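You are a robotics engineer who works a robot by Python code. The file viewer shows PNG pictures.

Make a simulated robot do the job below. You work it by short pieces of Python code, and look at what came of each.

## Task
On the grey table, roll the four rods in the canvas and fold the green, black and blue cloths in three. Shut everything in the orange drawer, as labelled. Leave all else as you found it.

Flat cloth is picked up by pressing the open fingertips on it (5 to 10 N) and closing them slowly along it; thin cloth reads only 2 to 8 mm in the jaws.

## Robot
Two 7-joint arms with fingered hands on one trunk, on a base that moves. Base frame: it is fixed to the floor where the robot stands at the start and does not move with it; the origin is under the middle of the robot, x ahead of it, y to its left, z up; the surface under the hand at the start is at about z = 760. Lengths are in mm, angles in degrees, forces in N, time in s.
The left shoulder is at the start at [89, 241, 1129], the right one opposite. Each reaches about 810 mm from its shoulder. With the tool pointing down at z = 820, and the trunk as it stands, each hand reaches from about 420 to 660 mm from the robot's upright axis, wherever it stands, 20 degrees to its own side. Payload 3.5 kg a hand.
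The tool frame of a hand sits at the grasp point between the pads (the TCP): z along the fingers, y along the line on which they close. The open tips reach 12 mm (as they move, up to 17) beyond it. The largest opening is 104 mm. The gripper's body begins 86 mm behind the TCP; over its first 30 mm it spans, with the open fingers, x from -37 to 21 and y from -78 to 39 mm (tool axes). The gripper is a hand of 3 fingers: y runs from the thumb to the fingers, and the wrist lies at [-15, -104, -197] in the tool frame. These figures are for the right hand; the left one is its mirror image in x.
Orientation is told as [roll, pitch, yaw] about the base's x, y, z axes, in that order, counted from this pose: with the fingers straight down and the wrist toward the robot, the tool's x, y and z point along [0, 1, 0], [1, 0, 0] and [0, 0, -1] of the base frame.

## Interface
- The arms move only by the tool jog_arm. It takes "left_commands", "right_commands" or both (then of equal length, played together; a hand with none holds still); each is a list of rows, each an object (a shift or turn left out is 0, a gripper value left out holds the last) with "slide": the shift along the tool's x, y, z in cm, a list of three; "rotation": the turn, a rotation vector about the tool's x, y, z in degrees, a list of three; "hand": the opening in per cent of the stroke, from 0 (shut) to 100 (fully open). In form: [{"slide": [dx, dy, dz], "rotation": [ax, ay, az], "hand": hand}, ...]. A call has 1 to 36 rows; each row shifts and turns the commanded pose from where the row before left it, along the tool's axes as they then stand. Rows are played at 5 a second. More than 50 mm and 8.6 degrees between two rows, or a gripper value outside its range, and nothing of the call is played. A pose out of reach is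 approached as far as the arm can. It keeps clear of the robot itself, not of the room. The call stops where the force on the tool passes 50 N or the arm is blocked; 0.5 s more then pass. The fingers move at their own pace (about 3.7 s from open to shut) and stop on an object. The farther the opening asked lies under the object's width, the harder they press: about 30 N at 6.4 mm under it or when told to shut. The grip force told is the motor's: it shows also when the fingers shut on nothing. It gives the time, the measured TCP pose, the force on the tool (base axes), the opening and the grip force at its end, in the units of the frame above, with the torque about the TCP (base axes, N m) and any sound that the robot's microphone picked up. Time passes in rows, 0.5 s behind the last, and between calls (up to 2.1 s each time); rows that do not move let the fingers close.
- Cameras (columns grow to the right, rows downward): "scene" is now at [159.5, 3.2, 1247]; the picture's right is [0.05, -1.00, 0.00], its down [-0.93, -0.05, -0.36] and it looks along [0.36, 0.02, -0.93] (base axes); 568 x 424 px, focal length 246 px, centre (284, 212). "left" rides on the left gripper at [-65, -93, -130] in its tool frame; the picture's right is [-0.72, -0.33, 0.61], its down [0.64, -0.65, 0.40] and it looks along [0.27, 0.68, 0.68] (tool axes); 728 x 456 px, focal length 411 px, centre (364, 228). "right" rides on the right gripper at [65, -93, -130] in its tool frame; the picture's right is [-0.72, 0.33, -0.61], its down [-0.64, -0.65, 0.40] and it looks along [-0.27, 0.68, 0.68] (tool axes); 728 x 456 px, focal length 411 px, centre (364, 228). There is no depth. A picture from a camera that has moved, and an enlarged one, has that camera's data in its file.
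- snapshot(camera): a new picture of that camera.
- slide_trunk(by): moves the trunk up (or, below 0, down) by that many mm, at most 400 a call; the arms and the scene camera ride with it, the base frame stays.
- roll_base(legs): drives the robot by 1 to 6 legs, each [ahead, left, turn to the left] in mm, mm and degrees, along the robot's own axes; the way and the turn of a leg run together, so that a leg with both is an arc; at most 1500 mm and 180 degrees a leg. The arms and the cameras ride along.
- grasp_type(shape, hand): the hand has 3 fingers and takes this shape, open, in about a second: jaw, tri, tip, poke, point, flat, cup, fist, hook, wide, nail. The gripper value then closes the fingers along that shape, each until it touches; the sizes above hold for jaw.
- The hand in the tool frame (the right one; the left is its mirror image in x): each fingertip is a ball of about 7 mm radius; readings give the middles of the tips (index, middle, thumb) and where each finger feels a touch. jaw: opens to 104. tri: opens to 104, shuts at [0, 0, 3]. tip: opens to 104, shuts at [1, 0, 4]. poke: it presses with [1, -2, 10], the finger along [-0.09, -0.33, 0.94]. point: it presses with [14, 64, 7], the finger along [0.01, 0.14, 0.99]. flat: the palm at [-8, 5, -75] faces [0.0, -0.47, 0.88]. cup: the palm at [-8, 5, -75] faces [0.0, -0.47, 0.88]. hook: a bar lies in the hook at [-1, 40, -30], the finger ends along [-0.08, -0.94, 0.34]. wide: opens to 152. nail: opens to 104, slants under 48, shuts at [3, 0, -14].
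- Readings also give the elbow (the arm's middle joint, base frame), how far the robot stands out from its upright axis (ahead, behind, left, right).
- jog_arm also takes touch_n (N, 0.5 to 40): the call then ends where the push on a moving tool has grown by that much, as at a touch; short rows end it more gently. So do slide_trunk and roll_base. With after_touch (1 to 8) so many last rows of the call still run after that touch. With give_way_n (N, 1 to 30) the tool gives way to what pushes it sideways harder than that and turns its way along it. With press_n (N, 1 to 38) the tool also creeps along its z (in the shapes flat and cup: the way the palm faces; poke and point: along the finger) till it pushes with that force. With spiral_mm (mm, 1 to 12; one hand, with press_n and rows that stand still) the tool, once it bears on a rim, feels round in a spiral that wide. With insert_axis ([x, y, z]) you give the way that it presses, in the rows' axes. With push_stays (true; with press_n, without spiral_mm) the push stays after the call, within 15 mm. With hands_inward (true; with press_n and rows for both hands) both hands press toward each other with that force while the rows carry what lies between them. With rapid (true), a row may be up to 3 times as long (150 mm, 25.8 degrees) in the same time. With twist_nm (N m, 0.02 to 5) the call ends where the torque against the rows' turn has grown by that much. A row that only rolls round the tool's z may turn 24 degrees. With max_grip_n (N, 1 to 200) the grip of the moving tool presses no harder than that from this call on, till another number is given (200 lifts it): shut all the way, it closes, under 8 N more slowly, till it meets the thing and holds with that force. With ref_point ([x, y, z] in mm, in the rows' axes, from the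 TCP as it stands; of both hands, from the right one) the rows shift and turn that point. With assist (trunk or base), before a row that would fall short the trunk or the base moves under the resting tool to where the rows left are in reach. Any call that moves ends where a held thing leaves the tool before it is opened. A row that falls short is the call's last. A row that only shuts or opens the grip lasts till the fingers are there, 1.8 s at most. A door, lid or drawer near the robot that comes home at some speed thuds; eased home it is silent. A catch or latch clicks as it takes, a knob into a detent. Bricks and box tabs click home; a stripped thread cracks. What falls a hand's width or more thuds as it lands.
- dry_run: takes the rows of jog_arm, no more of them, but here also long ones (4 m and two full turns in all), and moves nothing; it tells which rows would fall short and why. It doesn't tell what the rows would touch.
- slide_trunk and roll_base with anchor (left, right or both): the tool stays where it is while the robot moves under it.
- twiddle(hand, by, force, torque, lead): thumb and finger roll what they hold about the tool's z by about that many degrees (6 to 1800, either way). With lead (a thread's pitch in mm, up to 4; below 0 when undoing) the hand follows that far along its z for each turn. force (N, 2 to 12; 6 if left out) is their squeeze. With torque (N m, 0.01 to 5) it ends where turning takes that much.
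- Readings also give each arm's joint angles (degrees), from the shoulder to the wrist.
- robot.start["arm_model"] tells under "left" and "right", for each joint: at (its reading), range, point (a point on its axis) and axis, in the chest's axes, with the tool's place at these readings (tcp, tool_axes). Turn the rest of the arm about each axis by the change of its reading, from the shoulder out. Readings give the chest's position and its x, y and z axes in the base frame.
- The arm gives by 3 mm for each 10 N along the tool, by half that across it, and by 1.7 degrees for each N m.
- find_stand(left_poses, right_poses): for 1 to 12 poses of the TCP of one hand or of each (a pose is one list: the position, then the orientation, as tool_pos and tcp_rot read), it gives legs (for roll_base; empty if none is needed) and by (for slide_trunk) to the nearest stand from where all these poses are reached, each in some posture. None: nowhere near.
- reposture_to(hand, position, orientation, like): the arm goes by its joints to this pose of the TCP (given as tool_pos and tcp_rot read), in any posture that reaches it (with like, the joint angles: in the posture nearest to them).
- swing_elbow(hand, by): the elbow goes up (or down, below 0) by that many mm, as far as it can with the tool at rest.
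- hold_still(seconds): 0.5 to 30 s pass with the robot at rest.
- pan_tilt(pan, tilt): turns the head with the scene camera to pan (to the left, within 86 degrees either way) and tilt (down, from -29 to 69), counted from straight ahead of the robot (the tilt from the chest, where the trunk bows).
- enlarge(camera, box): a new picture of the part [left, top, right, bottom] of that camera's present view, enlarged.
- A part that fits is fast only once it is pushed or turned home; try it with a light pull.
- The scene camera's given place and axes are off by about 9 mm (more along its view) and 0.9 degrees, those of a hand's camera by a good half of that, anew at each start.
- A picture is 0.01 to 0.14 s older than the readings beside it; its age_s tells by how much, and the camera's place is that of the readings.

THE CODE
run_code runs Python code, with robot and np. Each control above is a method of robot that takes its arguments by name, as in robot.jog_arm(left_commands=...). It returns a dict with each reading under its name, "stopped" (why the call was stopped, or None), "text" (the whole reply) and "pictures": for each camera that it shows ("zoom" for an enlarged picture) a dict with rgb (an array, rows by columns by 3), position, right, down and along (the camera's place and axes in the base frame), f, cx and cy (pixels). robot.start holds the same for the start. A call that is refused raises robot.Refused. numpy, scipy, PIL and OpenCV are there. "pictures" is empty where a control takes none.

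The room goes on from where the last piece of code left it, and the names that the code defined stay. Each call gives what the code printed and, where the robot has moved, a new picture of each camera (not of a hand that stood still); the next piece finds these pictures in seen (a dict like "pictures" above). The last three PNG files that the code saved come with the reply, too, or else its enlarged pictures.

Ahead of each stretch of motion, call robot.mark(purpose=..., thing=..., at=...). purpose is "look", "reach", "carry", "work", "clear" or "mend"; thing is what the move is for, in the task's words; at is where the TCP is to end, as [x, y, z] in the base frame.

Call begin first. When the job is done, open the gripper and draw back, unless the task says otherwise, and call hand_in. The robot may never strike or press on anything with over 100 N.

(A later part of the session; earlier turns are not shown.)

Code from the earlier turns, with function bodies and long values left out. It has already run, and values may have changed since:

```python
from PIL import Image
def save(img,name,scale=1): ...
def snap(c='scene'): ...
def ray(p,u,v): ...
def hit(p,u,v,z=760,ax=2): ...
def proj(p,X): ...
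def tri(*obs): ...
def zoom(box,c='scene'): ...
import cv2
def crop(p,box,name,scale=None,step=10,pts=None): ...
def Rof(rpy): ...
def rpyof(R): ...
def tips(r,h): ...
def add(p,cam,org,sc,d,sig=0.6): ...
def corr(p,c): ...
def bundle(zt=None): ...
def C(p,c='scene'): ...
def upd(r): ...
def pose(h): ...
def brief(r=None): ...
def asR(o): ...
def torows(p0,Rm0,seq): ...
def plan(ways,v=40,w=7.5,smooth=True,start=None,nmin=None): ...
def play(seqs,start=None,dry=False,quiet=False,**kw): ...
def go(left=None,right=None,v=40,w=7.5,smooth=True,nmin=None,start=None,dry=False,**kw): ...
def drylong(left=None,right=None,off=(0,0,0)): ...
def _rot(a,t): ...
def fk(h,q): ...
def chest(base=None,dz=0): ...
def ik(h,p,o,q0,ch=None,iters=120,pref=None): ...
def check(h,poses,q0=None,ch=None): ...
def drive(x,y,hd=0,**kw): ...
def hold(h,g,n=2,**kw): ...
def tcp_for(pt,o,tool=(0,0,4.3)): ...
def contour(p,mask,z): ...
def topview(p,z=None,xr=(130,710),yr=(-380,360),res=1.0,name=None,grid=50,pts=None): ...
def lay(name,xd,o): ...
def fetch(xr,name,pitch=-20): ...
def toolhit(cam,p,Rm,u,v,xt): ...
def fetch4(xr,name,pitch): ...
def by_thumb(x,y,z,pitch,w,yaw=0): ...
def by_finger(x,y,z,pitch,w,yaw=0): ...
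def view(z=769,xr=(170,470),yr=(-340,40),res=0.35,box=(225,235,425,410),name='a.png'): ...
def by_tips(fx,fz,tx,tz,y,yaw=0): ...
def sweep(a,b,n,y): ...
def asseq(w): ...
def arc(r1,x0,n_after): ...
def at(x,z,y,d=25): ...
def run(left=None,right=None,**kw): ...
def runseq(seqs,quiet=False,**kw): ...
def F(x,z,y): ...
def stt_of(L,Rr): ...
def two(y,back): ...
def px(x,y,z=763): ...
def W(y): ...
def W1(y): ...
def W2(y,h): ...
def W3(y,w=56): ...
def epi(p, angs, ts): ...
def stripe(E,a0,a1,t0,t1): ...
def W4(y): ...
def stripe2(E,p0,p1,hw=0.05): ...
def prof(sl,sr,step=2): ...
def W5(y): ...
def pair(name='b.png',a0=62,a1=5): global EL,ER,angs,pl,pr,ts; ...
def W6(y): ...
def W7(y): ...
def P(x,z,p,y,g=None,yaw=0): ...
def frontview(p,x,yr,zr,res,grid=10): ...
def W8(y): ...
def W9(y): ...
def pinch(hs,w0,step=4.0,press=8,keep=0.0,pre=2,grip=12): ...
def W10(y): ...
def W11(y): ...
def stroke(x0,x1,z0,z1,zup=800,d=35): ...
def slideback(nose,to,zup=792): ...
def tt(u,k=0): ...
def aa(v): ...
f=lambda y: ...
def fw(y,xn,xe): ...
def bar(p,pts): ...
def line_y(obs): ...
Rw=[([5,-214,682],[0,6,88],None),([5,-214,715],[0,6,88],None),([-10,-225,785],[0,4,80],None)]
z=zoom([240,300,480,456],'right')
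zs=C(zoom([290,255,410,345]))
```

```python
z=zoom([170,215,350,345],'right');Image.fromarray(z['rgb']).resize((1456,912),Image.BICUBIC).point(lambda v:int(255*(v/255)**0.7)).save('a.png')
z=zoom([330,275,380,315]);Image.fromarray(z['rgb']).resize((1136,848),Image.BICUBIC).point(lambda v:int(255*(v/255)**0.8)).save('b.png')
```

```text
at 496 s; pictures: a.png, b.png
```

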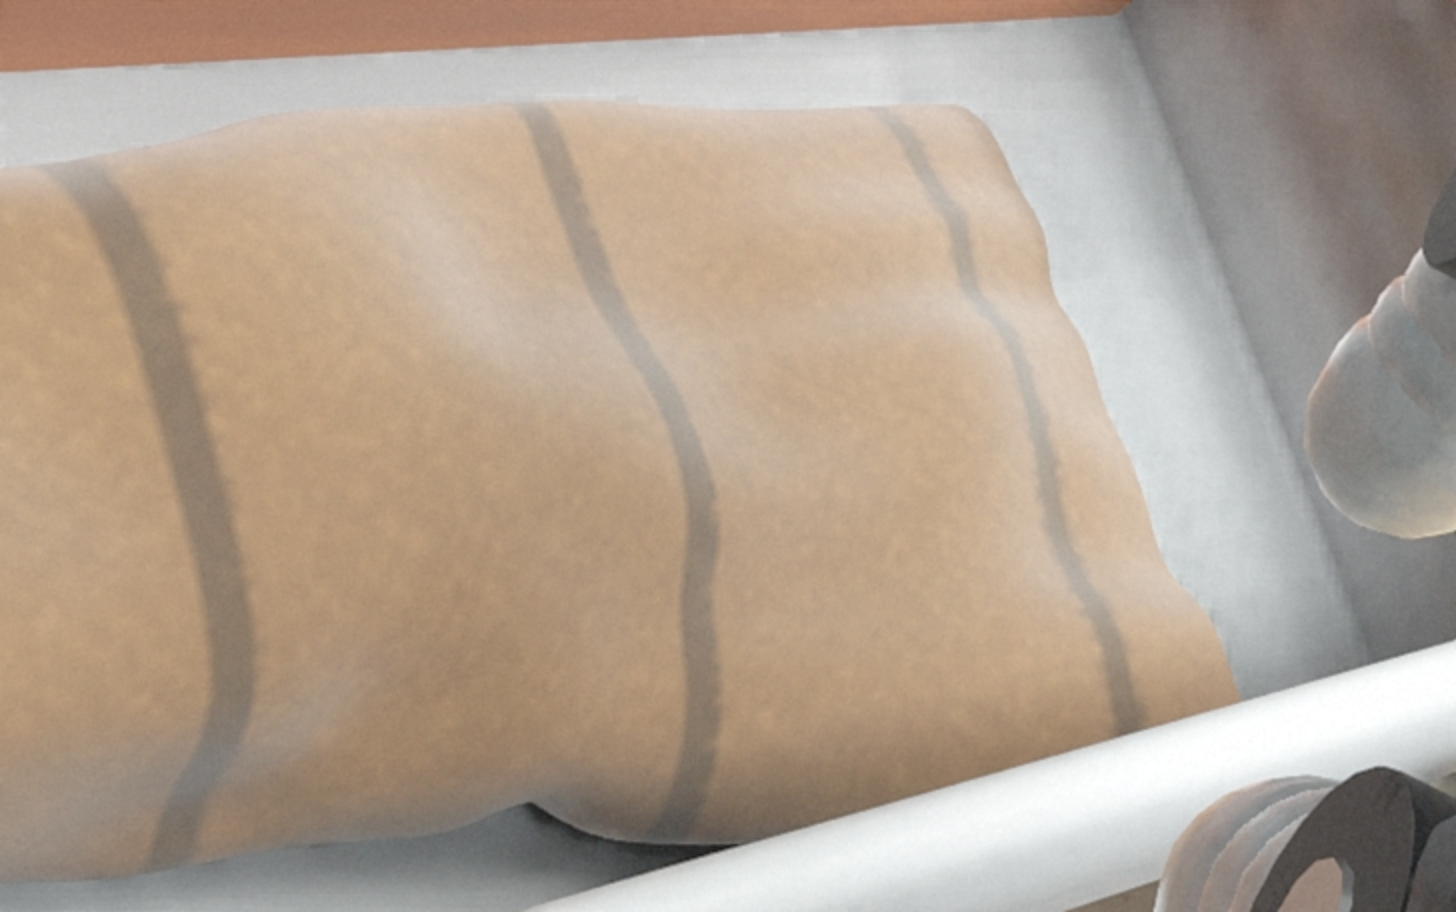

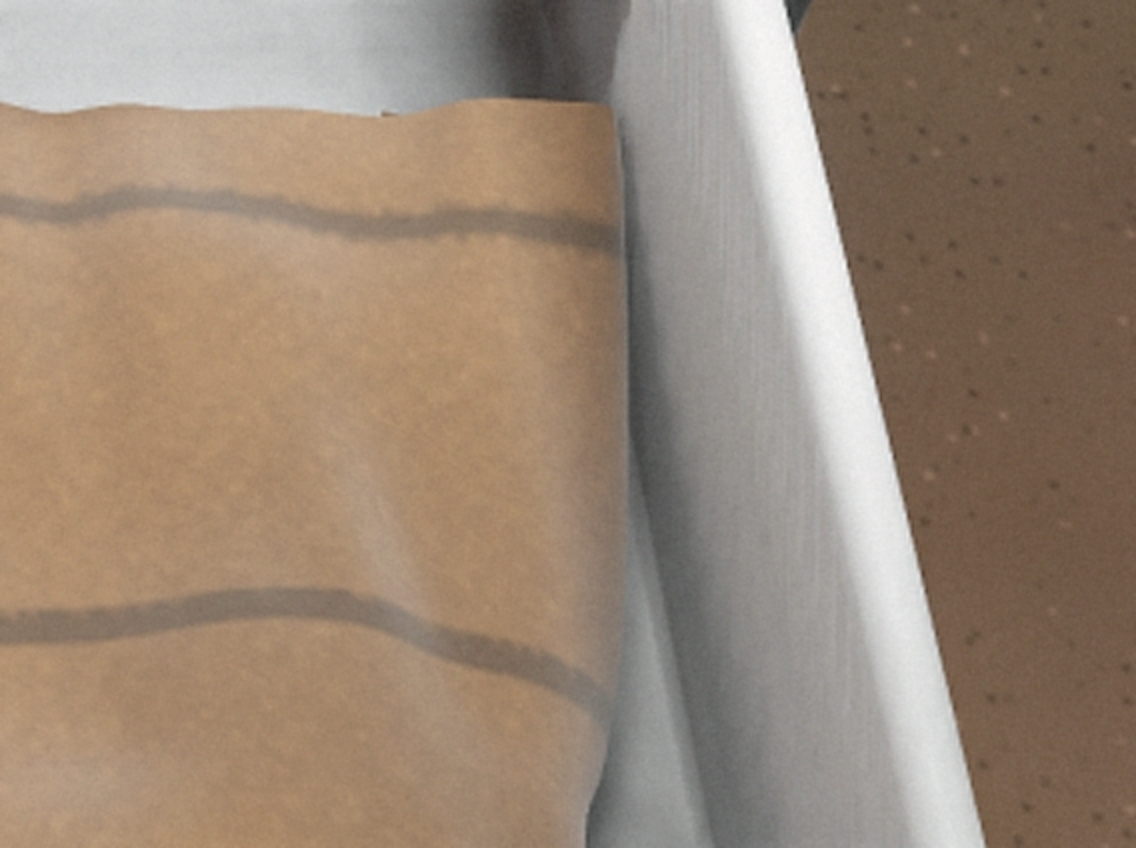

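```python
robot.mark(purpose='reach',thing='orange drawer front',at=[-200,130,712])
drive(-625,-60);brief()
ch=chest()
p0=pose('left')[0];print(p0)
check('left',[([-203,135,712],[0,-38,0]),([-50,135,712],[0,-42,0]),([90,135,712],[0,-45,0])])
zs=C(zoom([230,190,430,340]));Image.fromarray(zs['rgb']).resize((1136,848),Image.BICUBIC).save('b.png')
```

```text
t 498.1 stopped None base [-626.2, -62.0, 0.6] trunk [-230.0, 524.0]
  left [-219.8, 150.0, 805.3] [0.2, -35.1, 0.2] F [-0.4, -1.4, 0.1] w 8.0 g 0.0 q [37.8, 61.0, -88.4, 139.3, -44.6, -80.9, 97.4] el [-464.0, 430.0, 980.0]
  right [-206.8, -260.8, 844.9] [0.4, -5.1, 40.2] F [-0.4, -0.9, -1.8] w 19.4 g 0.0 q [29.8, 65.2, -34.1, 136.2, 51.9, -57.5, 19.0] el [-464.0, -568.0, 1006.0]
[-219.8  150.   805.3]
l [-203  135  712] [  0. -38.   0.] q [  5.  44. -56. 116. -62. -57.  98.] err 0 0 elb [-549.  372.  898.] wr [-407.  150.  803.]
l [-50 135 712] [  0. -42.   0.] q [ 18.  27. -40.  92. -59. -36.  91.] err 0 0 elb [-485.  300.  859.] wr [-260.  150.  789.]
l [ 90 135 712] [  0. -45.   0.] q [ 43.  14. -45.  51. -80. -25. 119.] err 0 0 elb [-364.  235.  892.] wr [-123.  150.  778.]
at 498 s; pictures: scene, right, left, b.png
```

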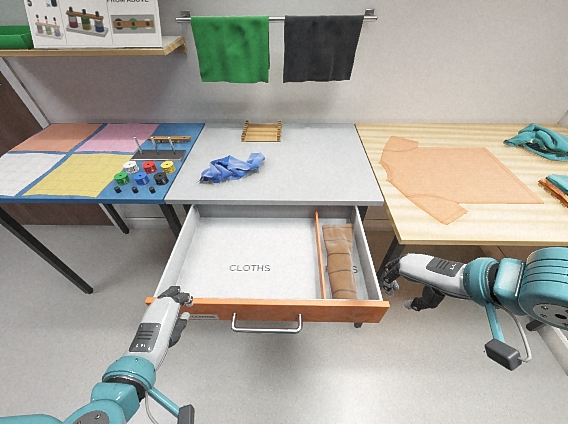

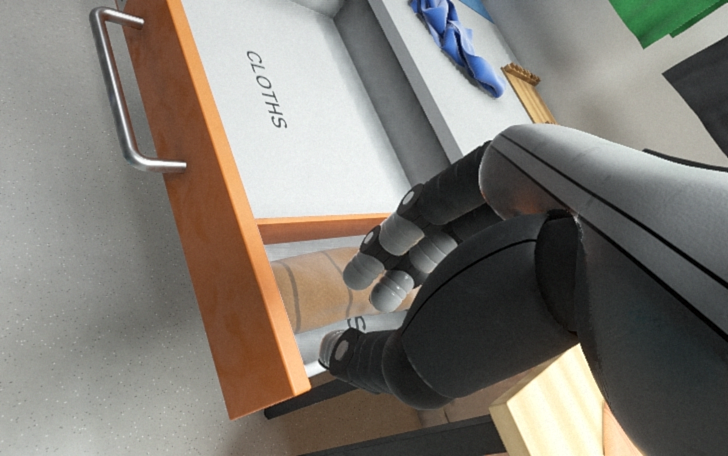

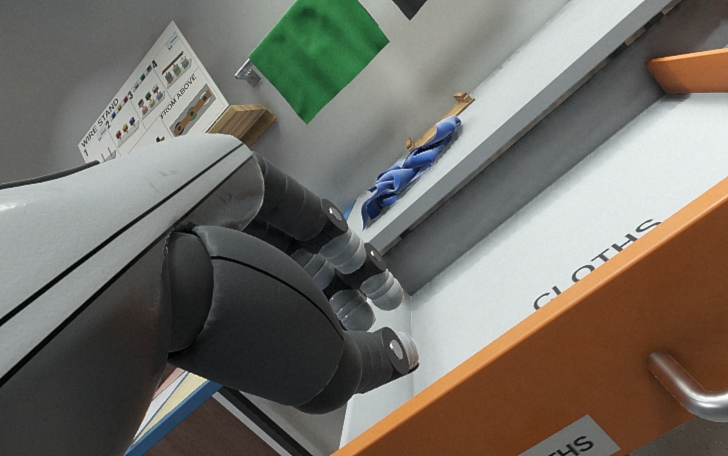

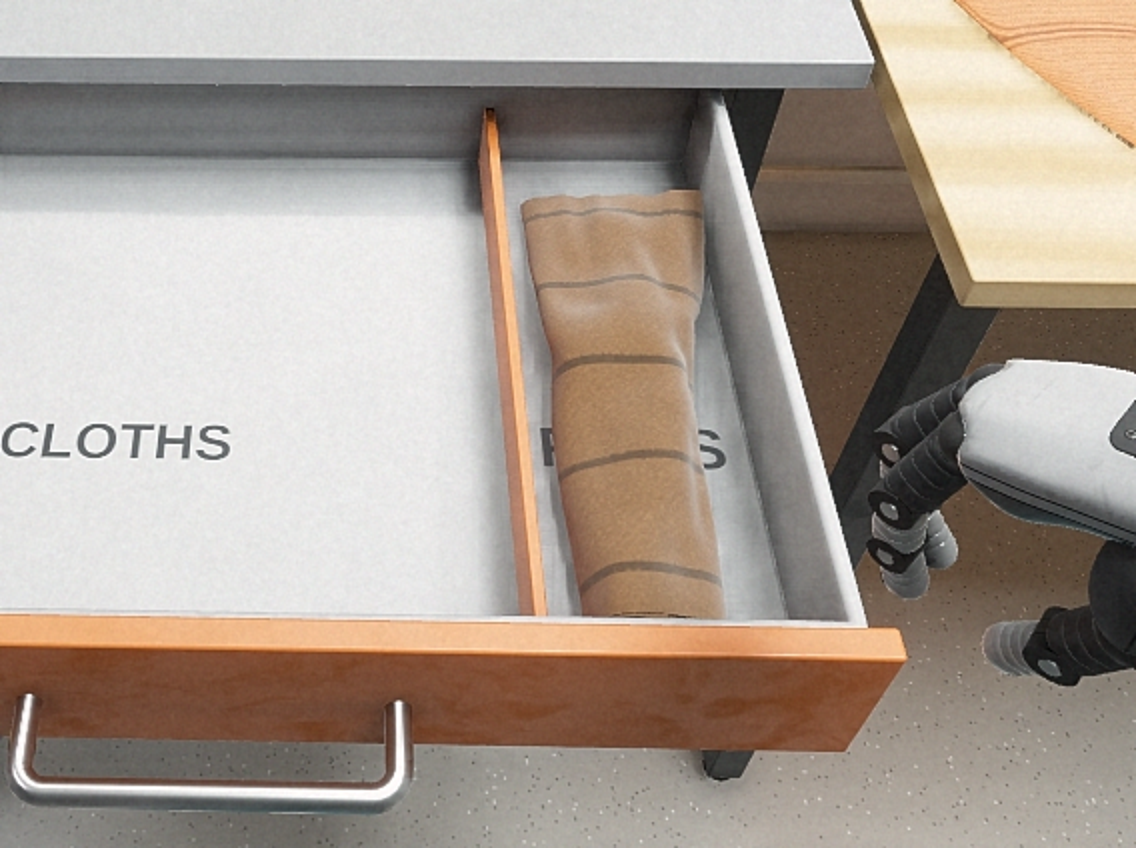

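```python
keep={'L0':C(seen['left'],'left'),'R0':C(seen['right'],'right')}
keep['Rz']=C(zoom([580,0,728,130],'right'),'right');Image.fromarray(keep['Rz']['rgb']).save('c.png')
r=run(left=[([-212,142,740],[0,-40,0],None),([-200,138,706],[0,-44,0],None)],right=[([-190,-240,860],[0,-18,20],None),([-170,-220,880],[0,-30,5],None)],v=[22,14],w=7)
robot.mark(purpose='work',thing='orange drawer',at=[90,138,706])
r=run(left=[([-185,138,706],[0,-45,0],None),([-160,138,706],[0,-45,0],None),([55,138,706],[0,-45,0],None),([78,138,706],[0,-45,0],None),([90,138,706],[0,-45,0],None)],v=[5,12,20,12,6])
```

```text
t 499.9 stopped None base [-623.9, -60.4, 0.5] trunk [-230.0, 524.0]
  left [-210.8, 141.8, 740.0] [0.0, -40.1, 0.0] F [-0.5, -1.1, 0.9] w 8.0 g 0.0 q [32.4, 53.4, -89.7, 121.9, -57.6, -77.3, 107.8] el [-468.0, 405.0, 943.0]
  right [-190.3, -242.1, 858.3] [-0.4, -16.6, 22.1] F [-1.1, -1.2, -2.0] w 19.4 g 0.0 q [20.0, 55.5, -31.1, 143.8, 19.6, -64.8, 42.1] el [-480.0, -541.0, 955.0]
   > right hand out of reach, approached as far as the arm can: row 4 (row 4: joint 4 at its end (1 is at the shoulder); short by 4.0 mm and 3.0 degrees)
   > left joints allow a turn about the tool's z of: [110.0, -140.0]
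   > right joints allow a turn about the tool's z of: [0.0, -280.0]
t 505.5 stopped None base [-623.9, -60.4, 0.5] trunk [-230.0, 524.0]
  left [89.8, 138.7, 707.3] [0.2, -45.1, -0.1] F [-3.2, -0.9, -0.3] w 8.6 g 0.2 q [57.4, 20.6, -83.0, 49.7, -57.8, -40.0, 132.3] el [-327.0, 261.0, 932.0]
  right [-190.3, -242.1, 858.4] [-0.4, -16.6, 22.1] F [-1.3, -0.8, -2.1] w 19.4 g 0.2 q [20.1, 55.5, -31.0, 143.9, 19.7, -64.9, 42.1] el [-480.0, -541.0, 955.0]
   > left_touch: [-, [11.1, 32.4, 0.6], -]
   > left joints allow a turn about the tool's z of: [70.0, -90.0]
at 506 s; pictures: scene, right, left, c.png
```

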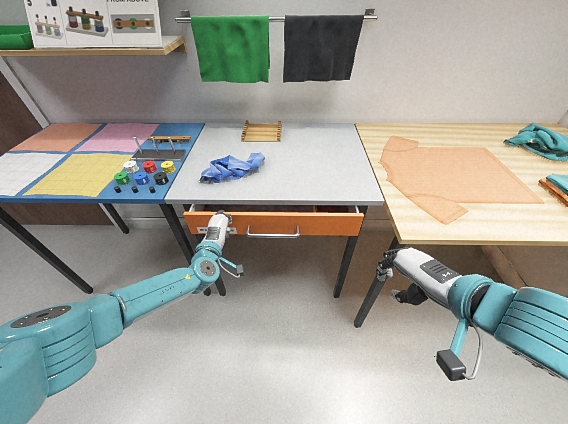

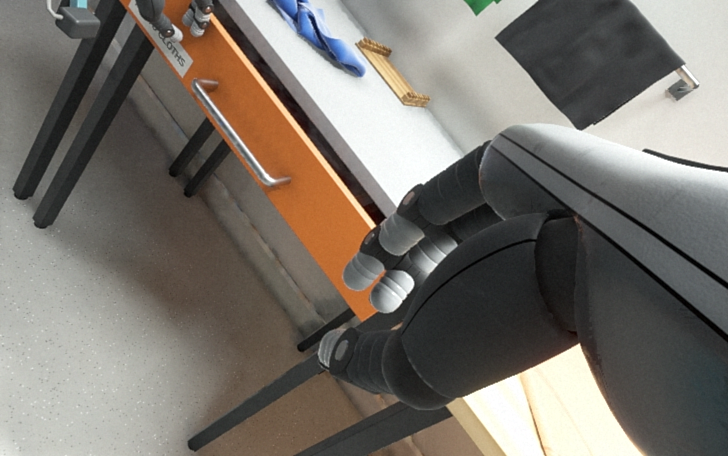

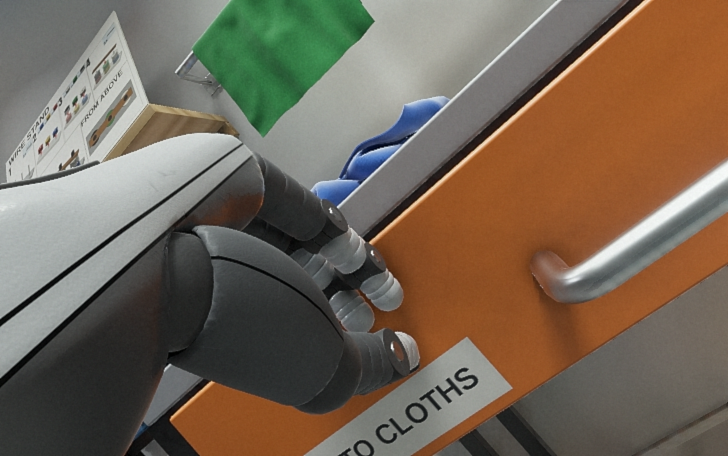

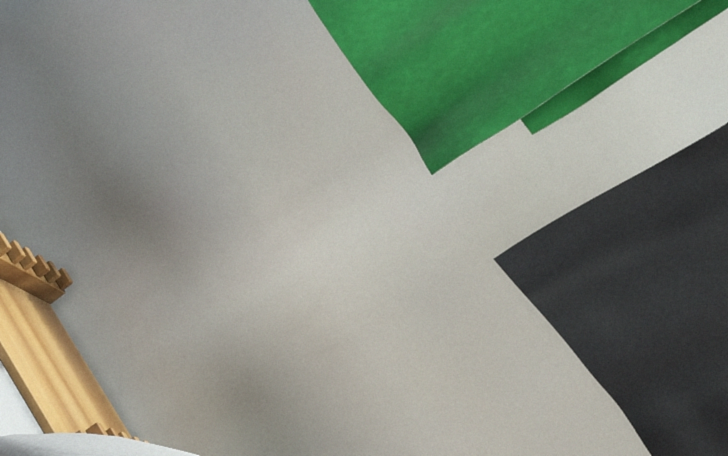

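```python
keep['R1']=C(zoom([480,0,728,155],'right'),'right');Image.fromarray(keep['R1']['rgb']).resize((1456,912),Image.BICUBIC).point(lambda v:int(255*(v/255)**0.6)).save('a.png')
keep['L1']=C(zoom([160,0,400,150],'left'),'left');Image.fromarray(keep['L1']['rgb']).resize((1456,912),Image.BICUBIC).point(lambda v:int(255*(v/255)**0.7)).save('b.png')
keep['S1']=C(zoom([170,0,390,110]));Image.fromarray(keep['S1']['rgb']).resize((1420,1060),Image.BICUBIC).point(lambda v:int(255*(v/255)**0.7)).save('c.png')
```

```text
at 506 s; pictures: a.png, b.png, c.png
```

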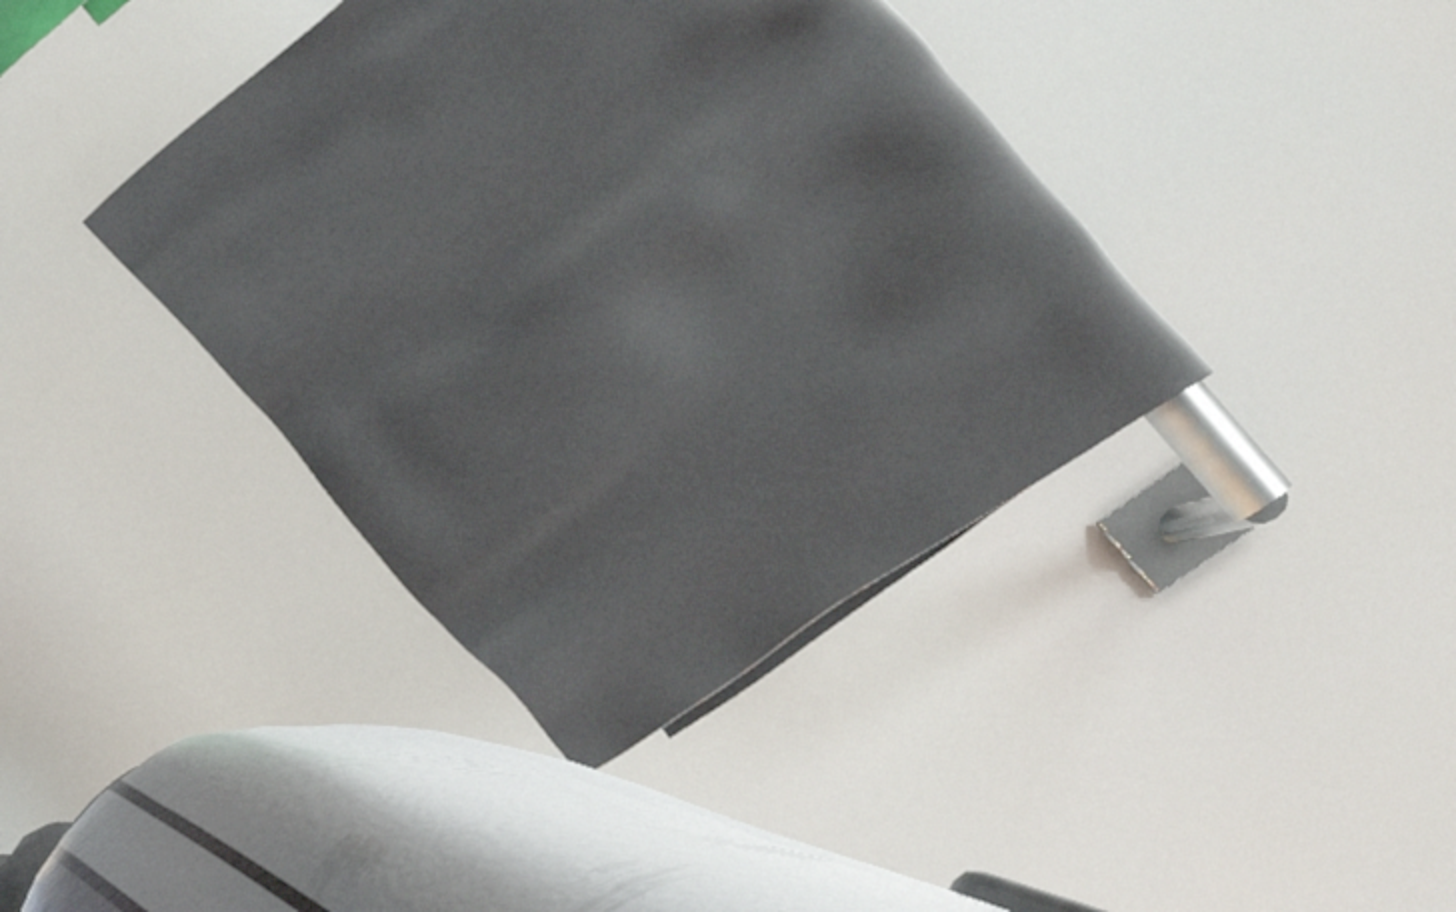

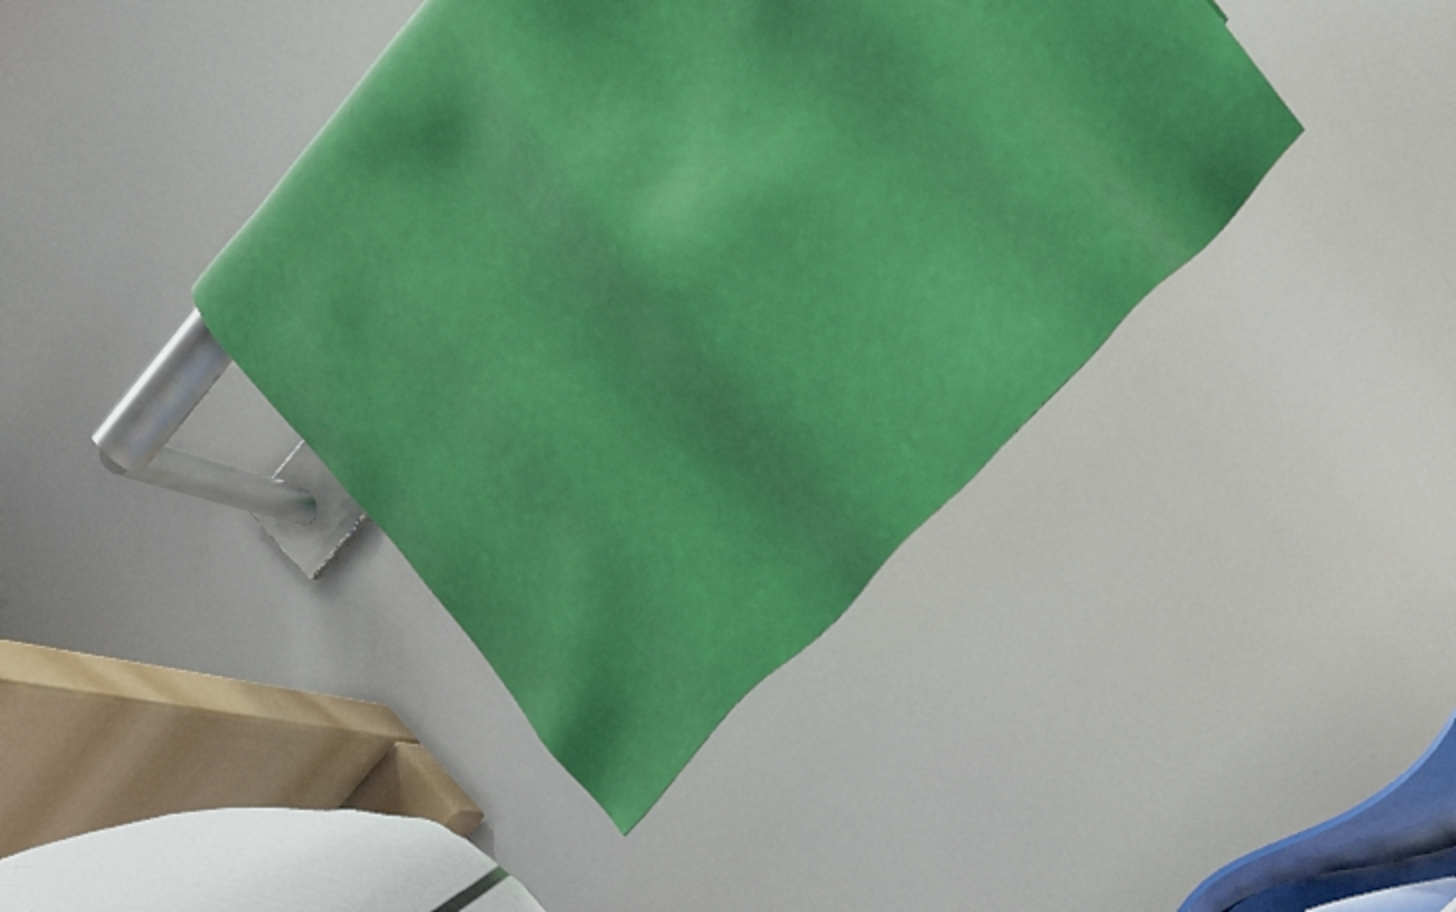

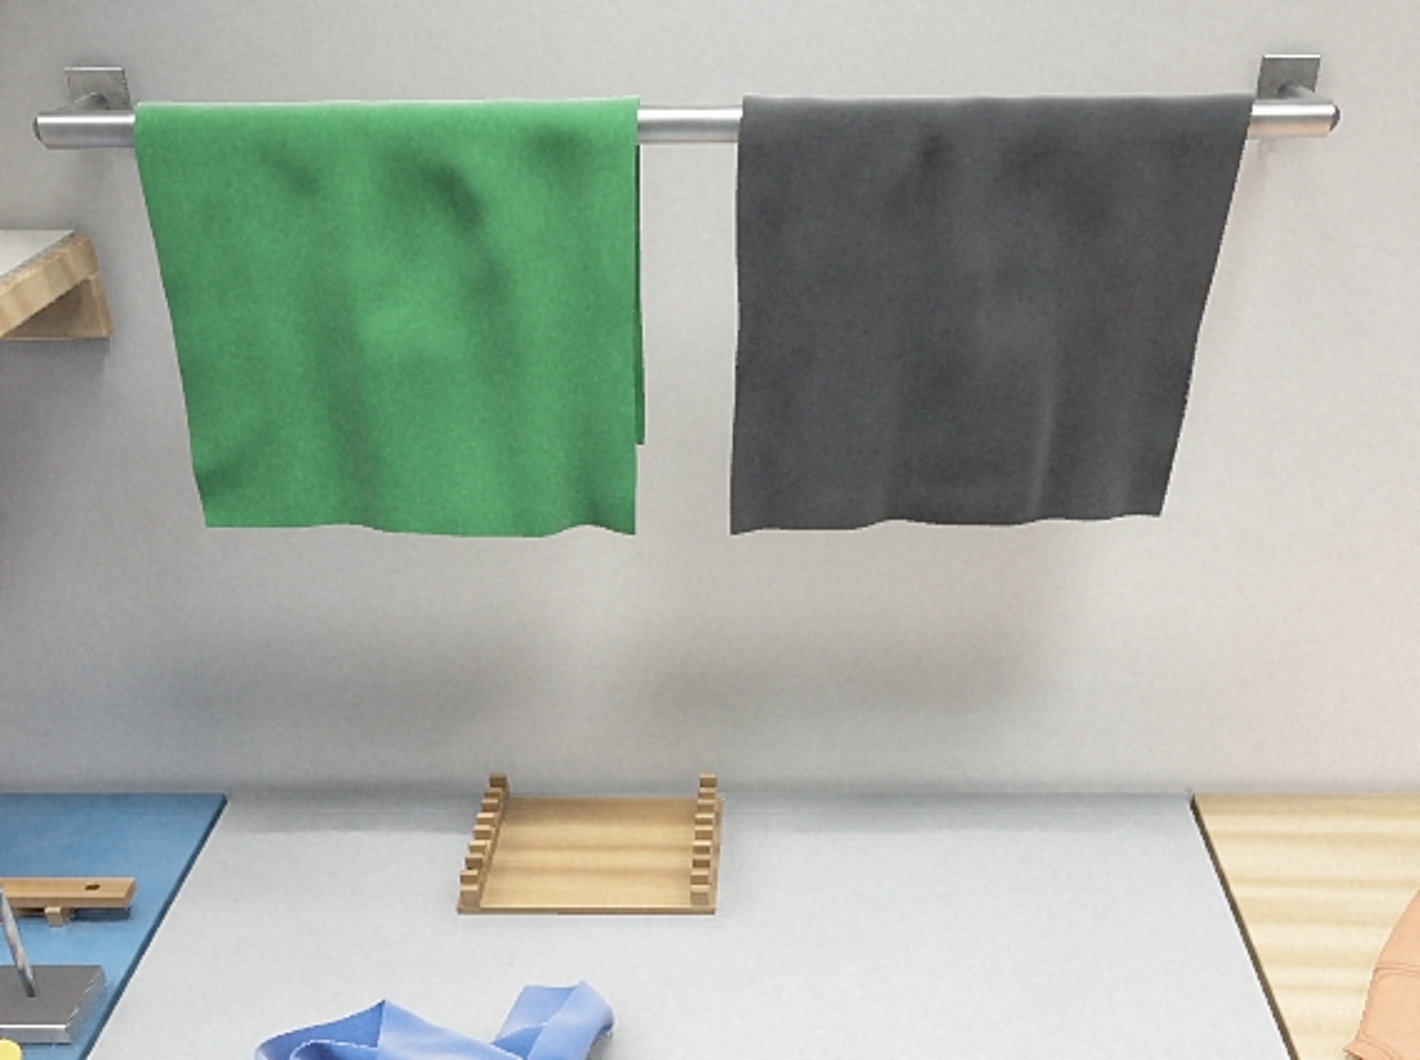

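```python
K=keep
print('rail L',tri((K['L1'],113/2,457/2),(K['S1'],38/2.5,131/2.5)))
print('rail R',tri((K['R1'],1268/2,505/2),(K['S1'],1335/2.5,118/2.5)))
print('g LB',tri((K['L1'],626/2,834/2),(K['S1'],206/2.5,526/2.5)))
print('g RB',tri((K['L1'],1304/2,129/2),(K['S1'],635/2.5,533/2.5),(K['Rz'],432,174)))
print('g back',tri((K['L1'],1228/2,19/2),(K['S1'],644/2.5,443/2.5),(K['Rz'],532,134)))
print('k LB',tri((K['R1'],85/2,222/2),(K['S1'],731/2.5,534/2.5),(K['Rz'],494,259)))
print('k back',hit(K['R1'],669/2,737/2,610,0),'k RB',hit(K['S1'],1161/2.5,515/2.5,592,0))
print('rail dia',hit(K['S1'],690/2.5,106/2.5,600,0),hit(K['S1'],690/2.5,143/2.5,600,0),'cloth top',hit(K['S1'],630/2.5,97/2.5,600,0))
print([np.round(hit(K['S1'],u/2.5,120/2.5,592,0)) for u in(135,638,742,1251)])
```

```text
rail L (array([ 600. ,  325.6, 1159. ]), [array([0.3, 0. ]), array([-0.1, -0.1])])
rail R (array([ 580.1, -333.8, 1162.1]), [array([-2.2, -0.8]), array([ 1. , -0.5])])
g LB (array([590.6, 282.7, 973.6]), [array([ 1.3, -0.9]), array([-0.6,  0. ])])
g RB (array([592.5,  27.9, 971. ]), [array([-0.6, -4.4]), array([-0.5, -2.2]), array([-9.2,  4.9])])
g back (array([ 614.7,   22.1, 1012.9]), [array([-0.7, -4.7]), array([-0.7, -2.3]), array([-9.8,  5.8])])
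k LB (array([577.2, -32.4, 973.9]), [array([-2.1, -1.3]), array([ 1.7, -1.4]), array([-3.6, -0.2])])
k back [ 610.  -289.5 1010.7] k RB [ 592.  -281.7  976.7]
rail dia [ 600.   -10.9 1166.6] [ 600.   -10.5 1151.6] cloth top [ 600.    19.4 1170.4]
[array([ 592.,  272., 1164.]), array([ 592.,   15., 1162.]), array([ 592.,  -37., 1162.]), array([ 592., -294., 1160.])]
at 506 s; pictures: none, as the robot has not moved
```

```python
for bx in(-150,-100):
  ch=chest([bx,120,0]);print('base',bx)
  qL=check('left',[([520,250,1110],[0,-35,0]),([600,250,1195],[0,-35,0]),([610,250,1150],[0,-35,0]),([420,250,1100],[0,-20,0])],q0=[60,20,-70,100,20,-80,70],ch=ch)
  qR=check('right',[([520,60,1110],[0,-35,0]),([600,60,1195],[0,-35,0]),([610,60,1150],[0,-35,0]),([420,60,1100],[0,-20,0])],q0=[60,20,-70,100,20,-80,70],ch=ch)
for bx in(-250,-200):
  ch=chest([bx,-170,0]);print('base',bx)
  check('left',[([310,-85,1030],[0,-15,0]),([180,-85,890],[0,0,0]),([270,-85,850],[0,20,0]),([305,-85,772],[0,40,0])],q0=qL,ch=ch)
```

```text
base -150
l [ 520  250 1110] [  0. -35.   0.] q [ 95.  33. -67. 103.  24. -78.  64.] err 0 0 elb [ 203.  500. 1114.] wr [ 321.  265. 1212.]
l [ 600  250 1195] [  0. -35.   0.] q [106.  21. -65.  72.  33. -67.  49.] err 0 0 elb [ 225.  442. 1171.] wr [ 401.  265. 1297.]
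l [ 610  250 1150] [  0. -35.   0.] q [101.  21. -65.  73.  28. -65.  51.] err 0 0 elb [ 226.  444. 1142.] wr [ 411.  265. 1252.]
l [ 420  250 1100] [  0. -20.   0.] q [117.  40. -85. 117.  52. -85.  78.] err 0 0 elb [ 175.  530. 1204.] wr [ 254.  265. 1250.]
r [ 520   60 1110] [  0. -35.   0.] q [ 98.  21. -72.  97.  21. -82.  69.] err 0 0 elb [ 228. -205. 1128.] wr [ 321.   45. 1212.]
r [ 600   60 1195] [  0. -35.   0.] q [109.  10. -69.  65.  30. -68.  54.] err 0 0 elb [ 233. -149. 1185.] wr [ 401.   45. 1297.]
r [ 610   60 1150] [  0. -35.   0.] q [104.  11. -69.  66.  25. -66.  57.] err 0 0 elb [ 237. -152. 1156.] wr [ 411.   45. 1252.]
r [ 420   60 1100] [  0. -20.   0.] q [121.  26. -90. 110.  53. -87.  85.] err 0 0 elb [ 202. -229. 1229.] wr [ 254.   45. 1250.]
base -100
l [ 520  250 1110] [  0. -35.   0.] q [100.  38. -73. 116.  27. -84.  72.] err 0 0 elb [ 241.  522. 1136.] wr [ 321.  265. 1212.]
l [ 600  250 1195] [  0. -35.   0.] q [109.  28. -70.  88.  36. -74.  58.] err 0 0 elb [ 260.  477. 1181.] wr [ 401.  265. 1297.]
l [ 610  250 1150] [  0. -35.   0.] q [103.  29. -70.  90.  30. -72.  60.] err 0 0 elb [ 263.  480. 1150.] wr [ 411.  265. 1252.]
l [ 420  250 1100] [  0. -20.   0.] q [123.  42. -88. 128.  56. -89.  85.] err 0 0 elb [ 210.  540. 1223.] wr [ 254.  265. 1250.]
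r [ 520   60 1110] [  0. -35.   0.] q [105.  25. -79. 109.  26. -89.  78.] err 0 0 elb [ 270. -225. 1157.] wr [ 321.   45. 1212.]
r [ 600   60 1195] [  0. -35.   0.] q [112.  17. -74.  82.  34. -76.  63.] err 0 0 elb [ 276. -184. 1196.] wr [ 401.   45. 1297.]
r [ 610   60 1150] [  0. -35.   0.] q [106.  18. -73.  83.  28. -75.  65.] err 0 0 elb [ 281. -186. 1163.] wr [ 411.   45. 1252.]
r [ 420   60 1100] [  0. -20.   0.] q [127.  27. -93. 121.  58. -90.  94.] err 0 0 elb [ 239. -234. 1255.] wr [ 254.   45. 1250.]
base -250
l [ 310  -85 1030] [  0. -15.   0.] q [113.  32. -91. 116.  49. -86.  86.] err 0 0 elb [ 101.  204. 1186.] wr [ 158.  -70. 1193.]
l [180 -85 890] [0. 0. 0.] q [ 101.   32. -100.  134.   47.  -91.  104.] err 0 0 elb [ 106.  205. 1127.] wr [  76.  -70. 1087.]
l [270 -85 850] [ 0. 20.  0.] q [ 94.  27. -92.  96.  67. -80.  72.] err 0 0 elb [ 115.  180. 1096.] wr [ 239.  -70. 1071.]
l [305 -85 772] [ 0. 40.  0.] q [ 84.   8. -85.  48.  77. -83.  40.] err 0 0 elb [ 125.   85. 1044.] wr [352. -70. 990.]
base -200
l [ 310  -85 1030] [  0. -15.   0.] q [118.  33. -95. 127.  53. -89.  95.] err 0 0 elb [ 143.  209. 1209.] wr [ 158.  -70. 1193.]
l [180 -85 890] [0. 0. 0.] q [ 105.   29. -105.  142.   48.  -95.  116.] err 6 1 elb [ 163.  190. 1145.] wr [  80.  -71. 1087.]
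l [270 -85 850] [ 0. 20.  0.] q [ 95.  30. -95. 109.  66. -82.  81.] err 0 0 elb [ 159.  196. 1101.] wr [ 239.  -70. 1071.]
l [305 -85 772] [ 0. 40.  0.] q [ 84.  18. -90.  71.  79. -82.  54.] err 0 0 elb [ 169.  134. 1045.] wr [352. -70. 990.]
at 506 s; pictures: none, as the robot has not moved
```

```python
robot.mark(purpose='reach',thing='green cloth',at=[520,155,1110])
Lw=[([62,132,745],[0,-42,0],20),([50,100,900],[0,-38,0],46),([66,70,1110],[0,-35,0],46)]
Rw=[([-150,-225,890],[0,-22,15],30),([-50,-175,990],[0,-30,6],46),([66,-120,1110],[0,-35,0],46)]
r=run(left=Lw,right=Rw,v=[22,42,42])
drive(-170,120);brief()
```

```text
t 509.0 stopped None base [-623.9, -60.4, 0.5] trunk [-230.0, 524.0]
  left [66.6, 70.9, 1109.9] [-0.3, -35.0, 0.1] F [-0.3, -1.2, -0.2] w 44.6 g 0.1 q [98.5, 31.4, -71.7, 97.4, 25.7, -73.0, 65.2] el [-270.0, 316.0, 1129.0]
  right [66.7, -121.1, 1109.9] [0.5, -35.1, -0.1] F [-1.9, -1.6, -3.0] w 43.5 g 0.0 q [78.8, 8.5, -42.9, 92.5, 3.2, -83.8, 43.6] el [-249.0, -324.0, 1038.0]
   > left joints allow a turn about the tool's z of: [120.0, -110.0]
   > right joints allow a turn about the tool's z of: [90.0, -120.0]
t 512.2 stopped None base [-166.2, 121.9, 0.5] trunk [-230.0, 524.0]
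  left [526.0, 254.3, 1109.4] [-0.3, -35.0, 0.2] F [-0.5, -1.2, 0.0] w 44.6 g 0.1 q [98.5, 31.4, -71.7, 97.4, 25.7, -73.0, 65.2] el [189.0, 498.0, 1129.0]
  right [526.3, 62.6, 1109.8] [0.5, -35.1, 0.0] F [-1.6, -1.2, -3.1] w 43.5 g 0.0 q [78.8, 8.5, -42.9, 92.5, 3.2, -83.8, 43.6] el [211.0, -141.0, 1038.0]
at 512 s; pictures: scene, right, left
```

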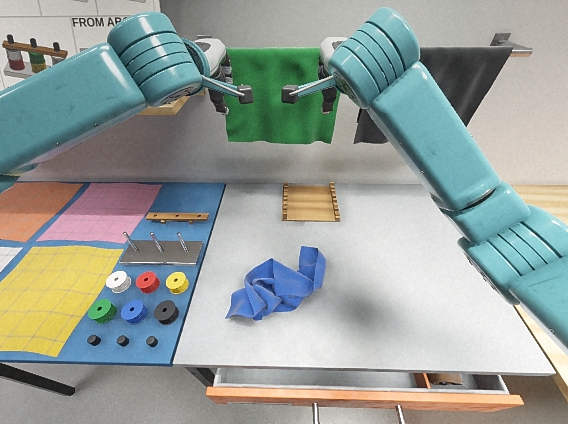

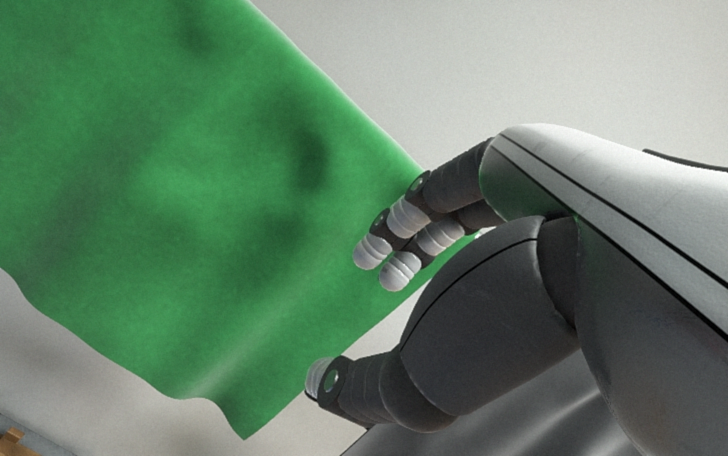

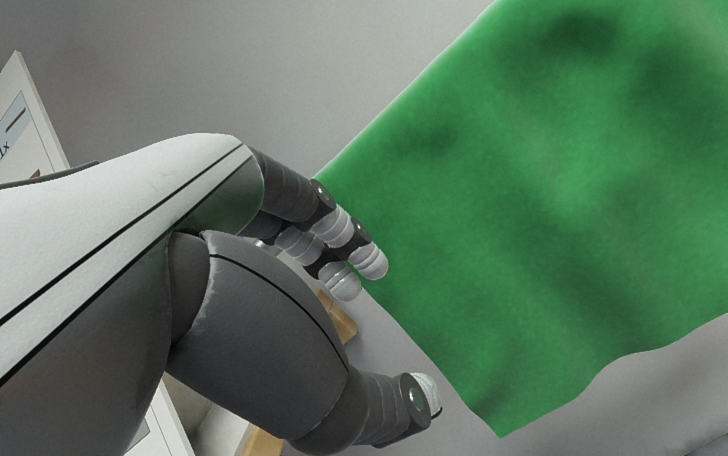

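```python
gl=C(seen['left'],'left');gr=C(seen['right'],'right');print(gl['position'],gr['position'])
def gmask(p):
    a=p['rgb'].astype(float);return (a[...,1]-0.5*(a[...,0]+a[...,2]))
def sil(p,ys,x=600,z0=1200,z1=1130,f=gmask):
    m=cv2.GaussianBlur(f(p).astype(np.float32),(0,0),0.8);out=[]
    for y in ys:
        zs_=np.arange(z0,z1,-0.1);uv=np.array([proj(p,[x,y,z]) for z in zs_])
        ok=(uv[:,0]>1)&(uv[:,0]<726)&(uv[:,1]>1)&(uv[:,1]<454)
        val=cv2.remap(m,(uv[:,0]-.5).astype(np.float32)[None],(uv[:,1]-.5).astype(np.float32)[None],cv2.INTER_LINEAR)[0]
        if not ok.any(): out.append(np.nan);continue
        v=val[ok];th=(v[:20].mean()+np.percentile(v,75))/2
        k=np.argmax(v>th);out.append(round(zs_[ok][k],1))
    return out
print('L',sil(gl,[250,230,210,190,170,150]));print('R',sil(gr,[70,90,110,130,150]))
print('LB',tri((gl,500,437),(K['L1'],626/2,834/2)),hit(gl,500,437,591,0),'RB',hit(gr,244,439,592,0),tri((gr,244,439),(K['L1'],1304/2,129/2)))
print('edges',hit(gl,365,290,591,0),hit(gr,476,237,591,0))
keep['blueA']=C(zoom([215,235,340,330]));topview(keep['blueA'],z=770,xr=(200,480),yr=(-20,320),res=0.3,name='a.png',grid=20)
```

```text
[ 381.2  191.1 1168.4] [ 376.8  126.9 1163.2]
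L [np.float64(1170.7), np.float64(1170.3), np.float64(1170.2), np.float64(1170.0), np.float64(1170.1), np.float64(1169.8)]
R [np.float64(1169.9), np.float64(1169.7), np.float64(1169.4), np.float64(1169.9), np.float64(1169.3)]
LB (array([594.9, 284.2, 975.1]), [array([-0.9,  0.8]), array([ 1.2, -0.7])]) [591.  281.7 978.7] RB [592.   27.3 971.1] (array([593.2,  28. , 969.9]), [array([-1.7, -0.8]), array([ 1.1, -2.3])])
edges [ 591.   275.5 1106.3] [ 591.    16.8 1164.2]
at 512 s; pictures: a.png
```

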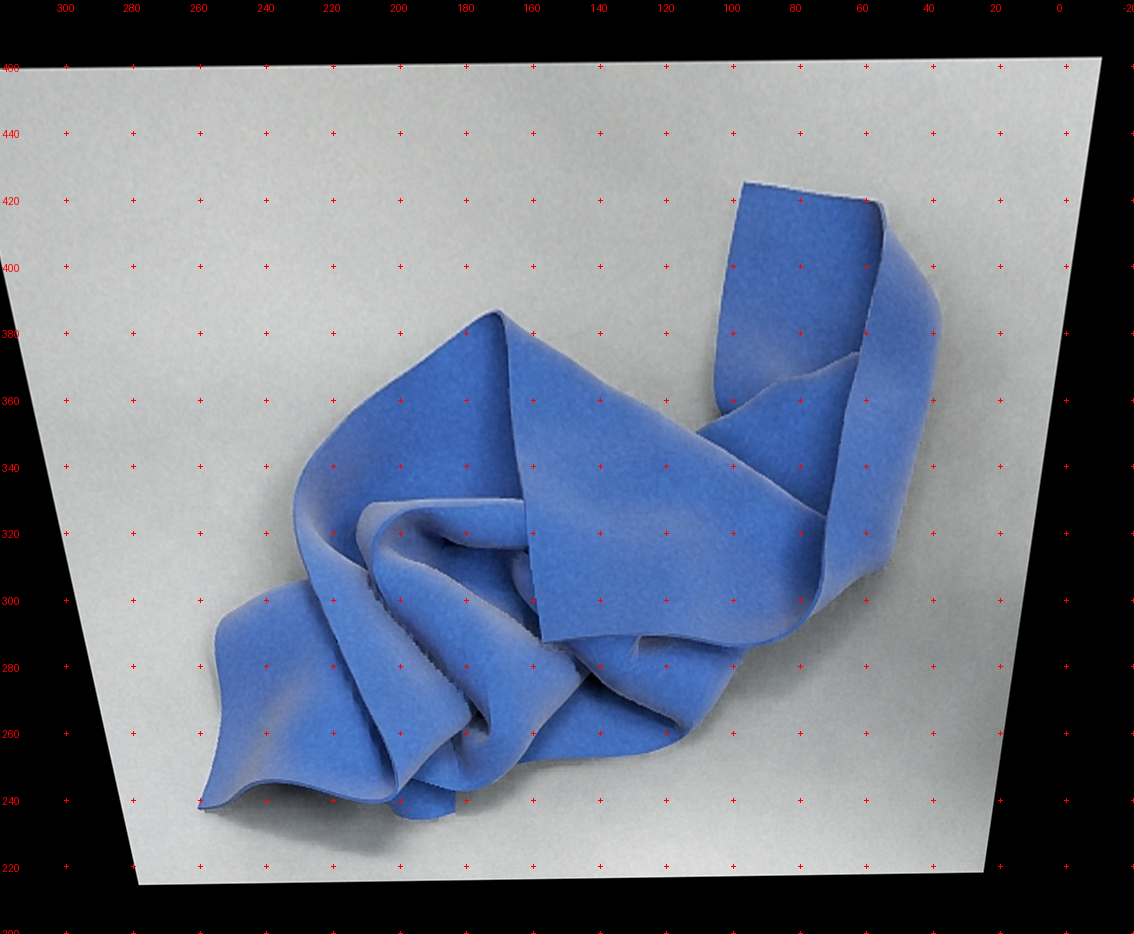

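```python
robot.mark(purpose='reach',thing='green cloth',at=[595,145,1178])
yL,yR=241,49
f=lambda y:[([538,y,1172],[0,-35,0],46),([592,y,1180],[0,-35,0],46)]
r=run(left=f(yL),right=f(yR),v=[20,14])
gl2=C(snap('left'),'left');gr2=C(snap('right'),'right');print(gl2['position'],gr2['position'])
def tangent(p,y,x0=600):
    z=sil(p,[y],x=x0)[0];o=p['position'][[0,2]];d=np.array([x0,z])-o;d/=np.linalg.norm(d);n=np.array([-d[1],d[0]]);return n,n@o
for (a,b,ys) in((gl,gl2,[215,200,185,170]),(gr,gr2,[75,90,105,120])):
    for y in ys:
        n1,c1=tangent(a,y);n2,c2=tangent(b,y)
        print(y,np.round(np.linalg.solve(np.array([n1,n2]),np.array([c1,c2])-10.3),1),np.round(n2,2))
print(tips(r,'left'),tips(r,'right'))
```

```text
t 514.6 stopped None base [-165.8, 122.0, 0.5] trunk [-230.0, 524.0]
  left [591.7, 240.7, 1180.3] [-0.3, -35.0, 0.2] F [-0.4, -1.6, -0.1] w 44.6 g 0.1 q [107.1, 18.9, -69.5, 69.9, 32.9, -64.6, 52.5] el [209.0, 437.0, 1174.0]
  right [591.8, 48.9, 1180.0] [-0.1, -35.0, -0.1] F [-1.9, -1.7, -3.0] w 43.5 g 0.2 q [92.9, 2.8, -38.5, 67.0, 8.0, -73.7, 35.7] el [226.0, -113.0, 1112.0]
   > left joints allow a turn about the tool's z of: [70.0, -60.0]
   > right joints allow a turn about the tool's z of: [50.0, -70.0]
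[ 447.   177.7 1239.2] [ 443.   114.9 1233.1]
215 [ 606.  1159.9] [0.4 0.9]
200 [ 606.4 1160. ] [0.4 0.9]
185 [ 606.4 1159.7] [0.4 0.9]
170 [ 607.4 1159.9] [0.4 0.9]
75 [ 605.5 1159.7] [0.4 0.9]
90 [ 606.  1159.6] [0.4 0.9]
105 [ 605.7 1159.2] [0.4 0.9]
120 [ 604.7 1159.4] [0.4 0.9]
[[ 618.1  234.5 1193.9]
 [ 618.9  251.9 1193.5]
 [ 567.8  240.4 1159.9]] [[ 618.3   54.2 1194. ]
 [ 619.1   38.  1193.6]
 [ 569.1   48.  1160.3]]
at 515 s; pictures: scene, right, left
```

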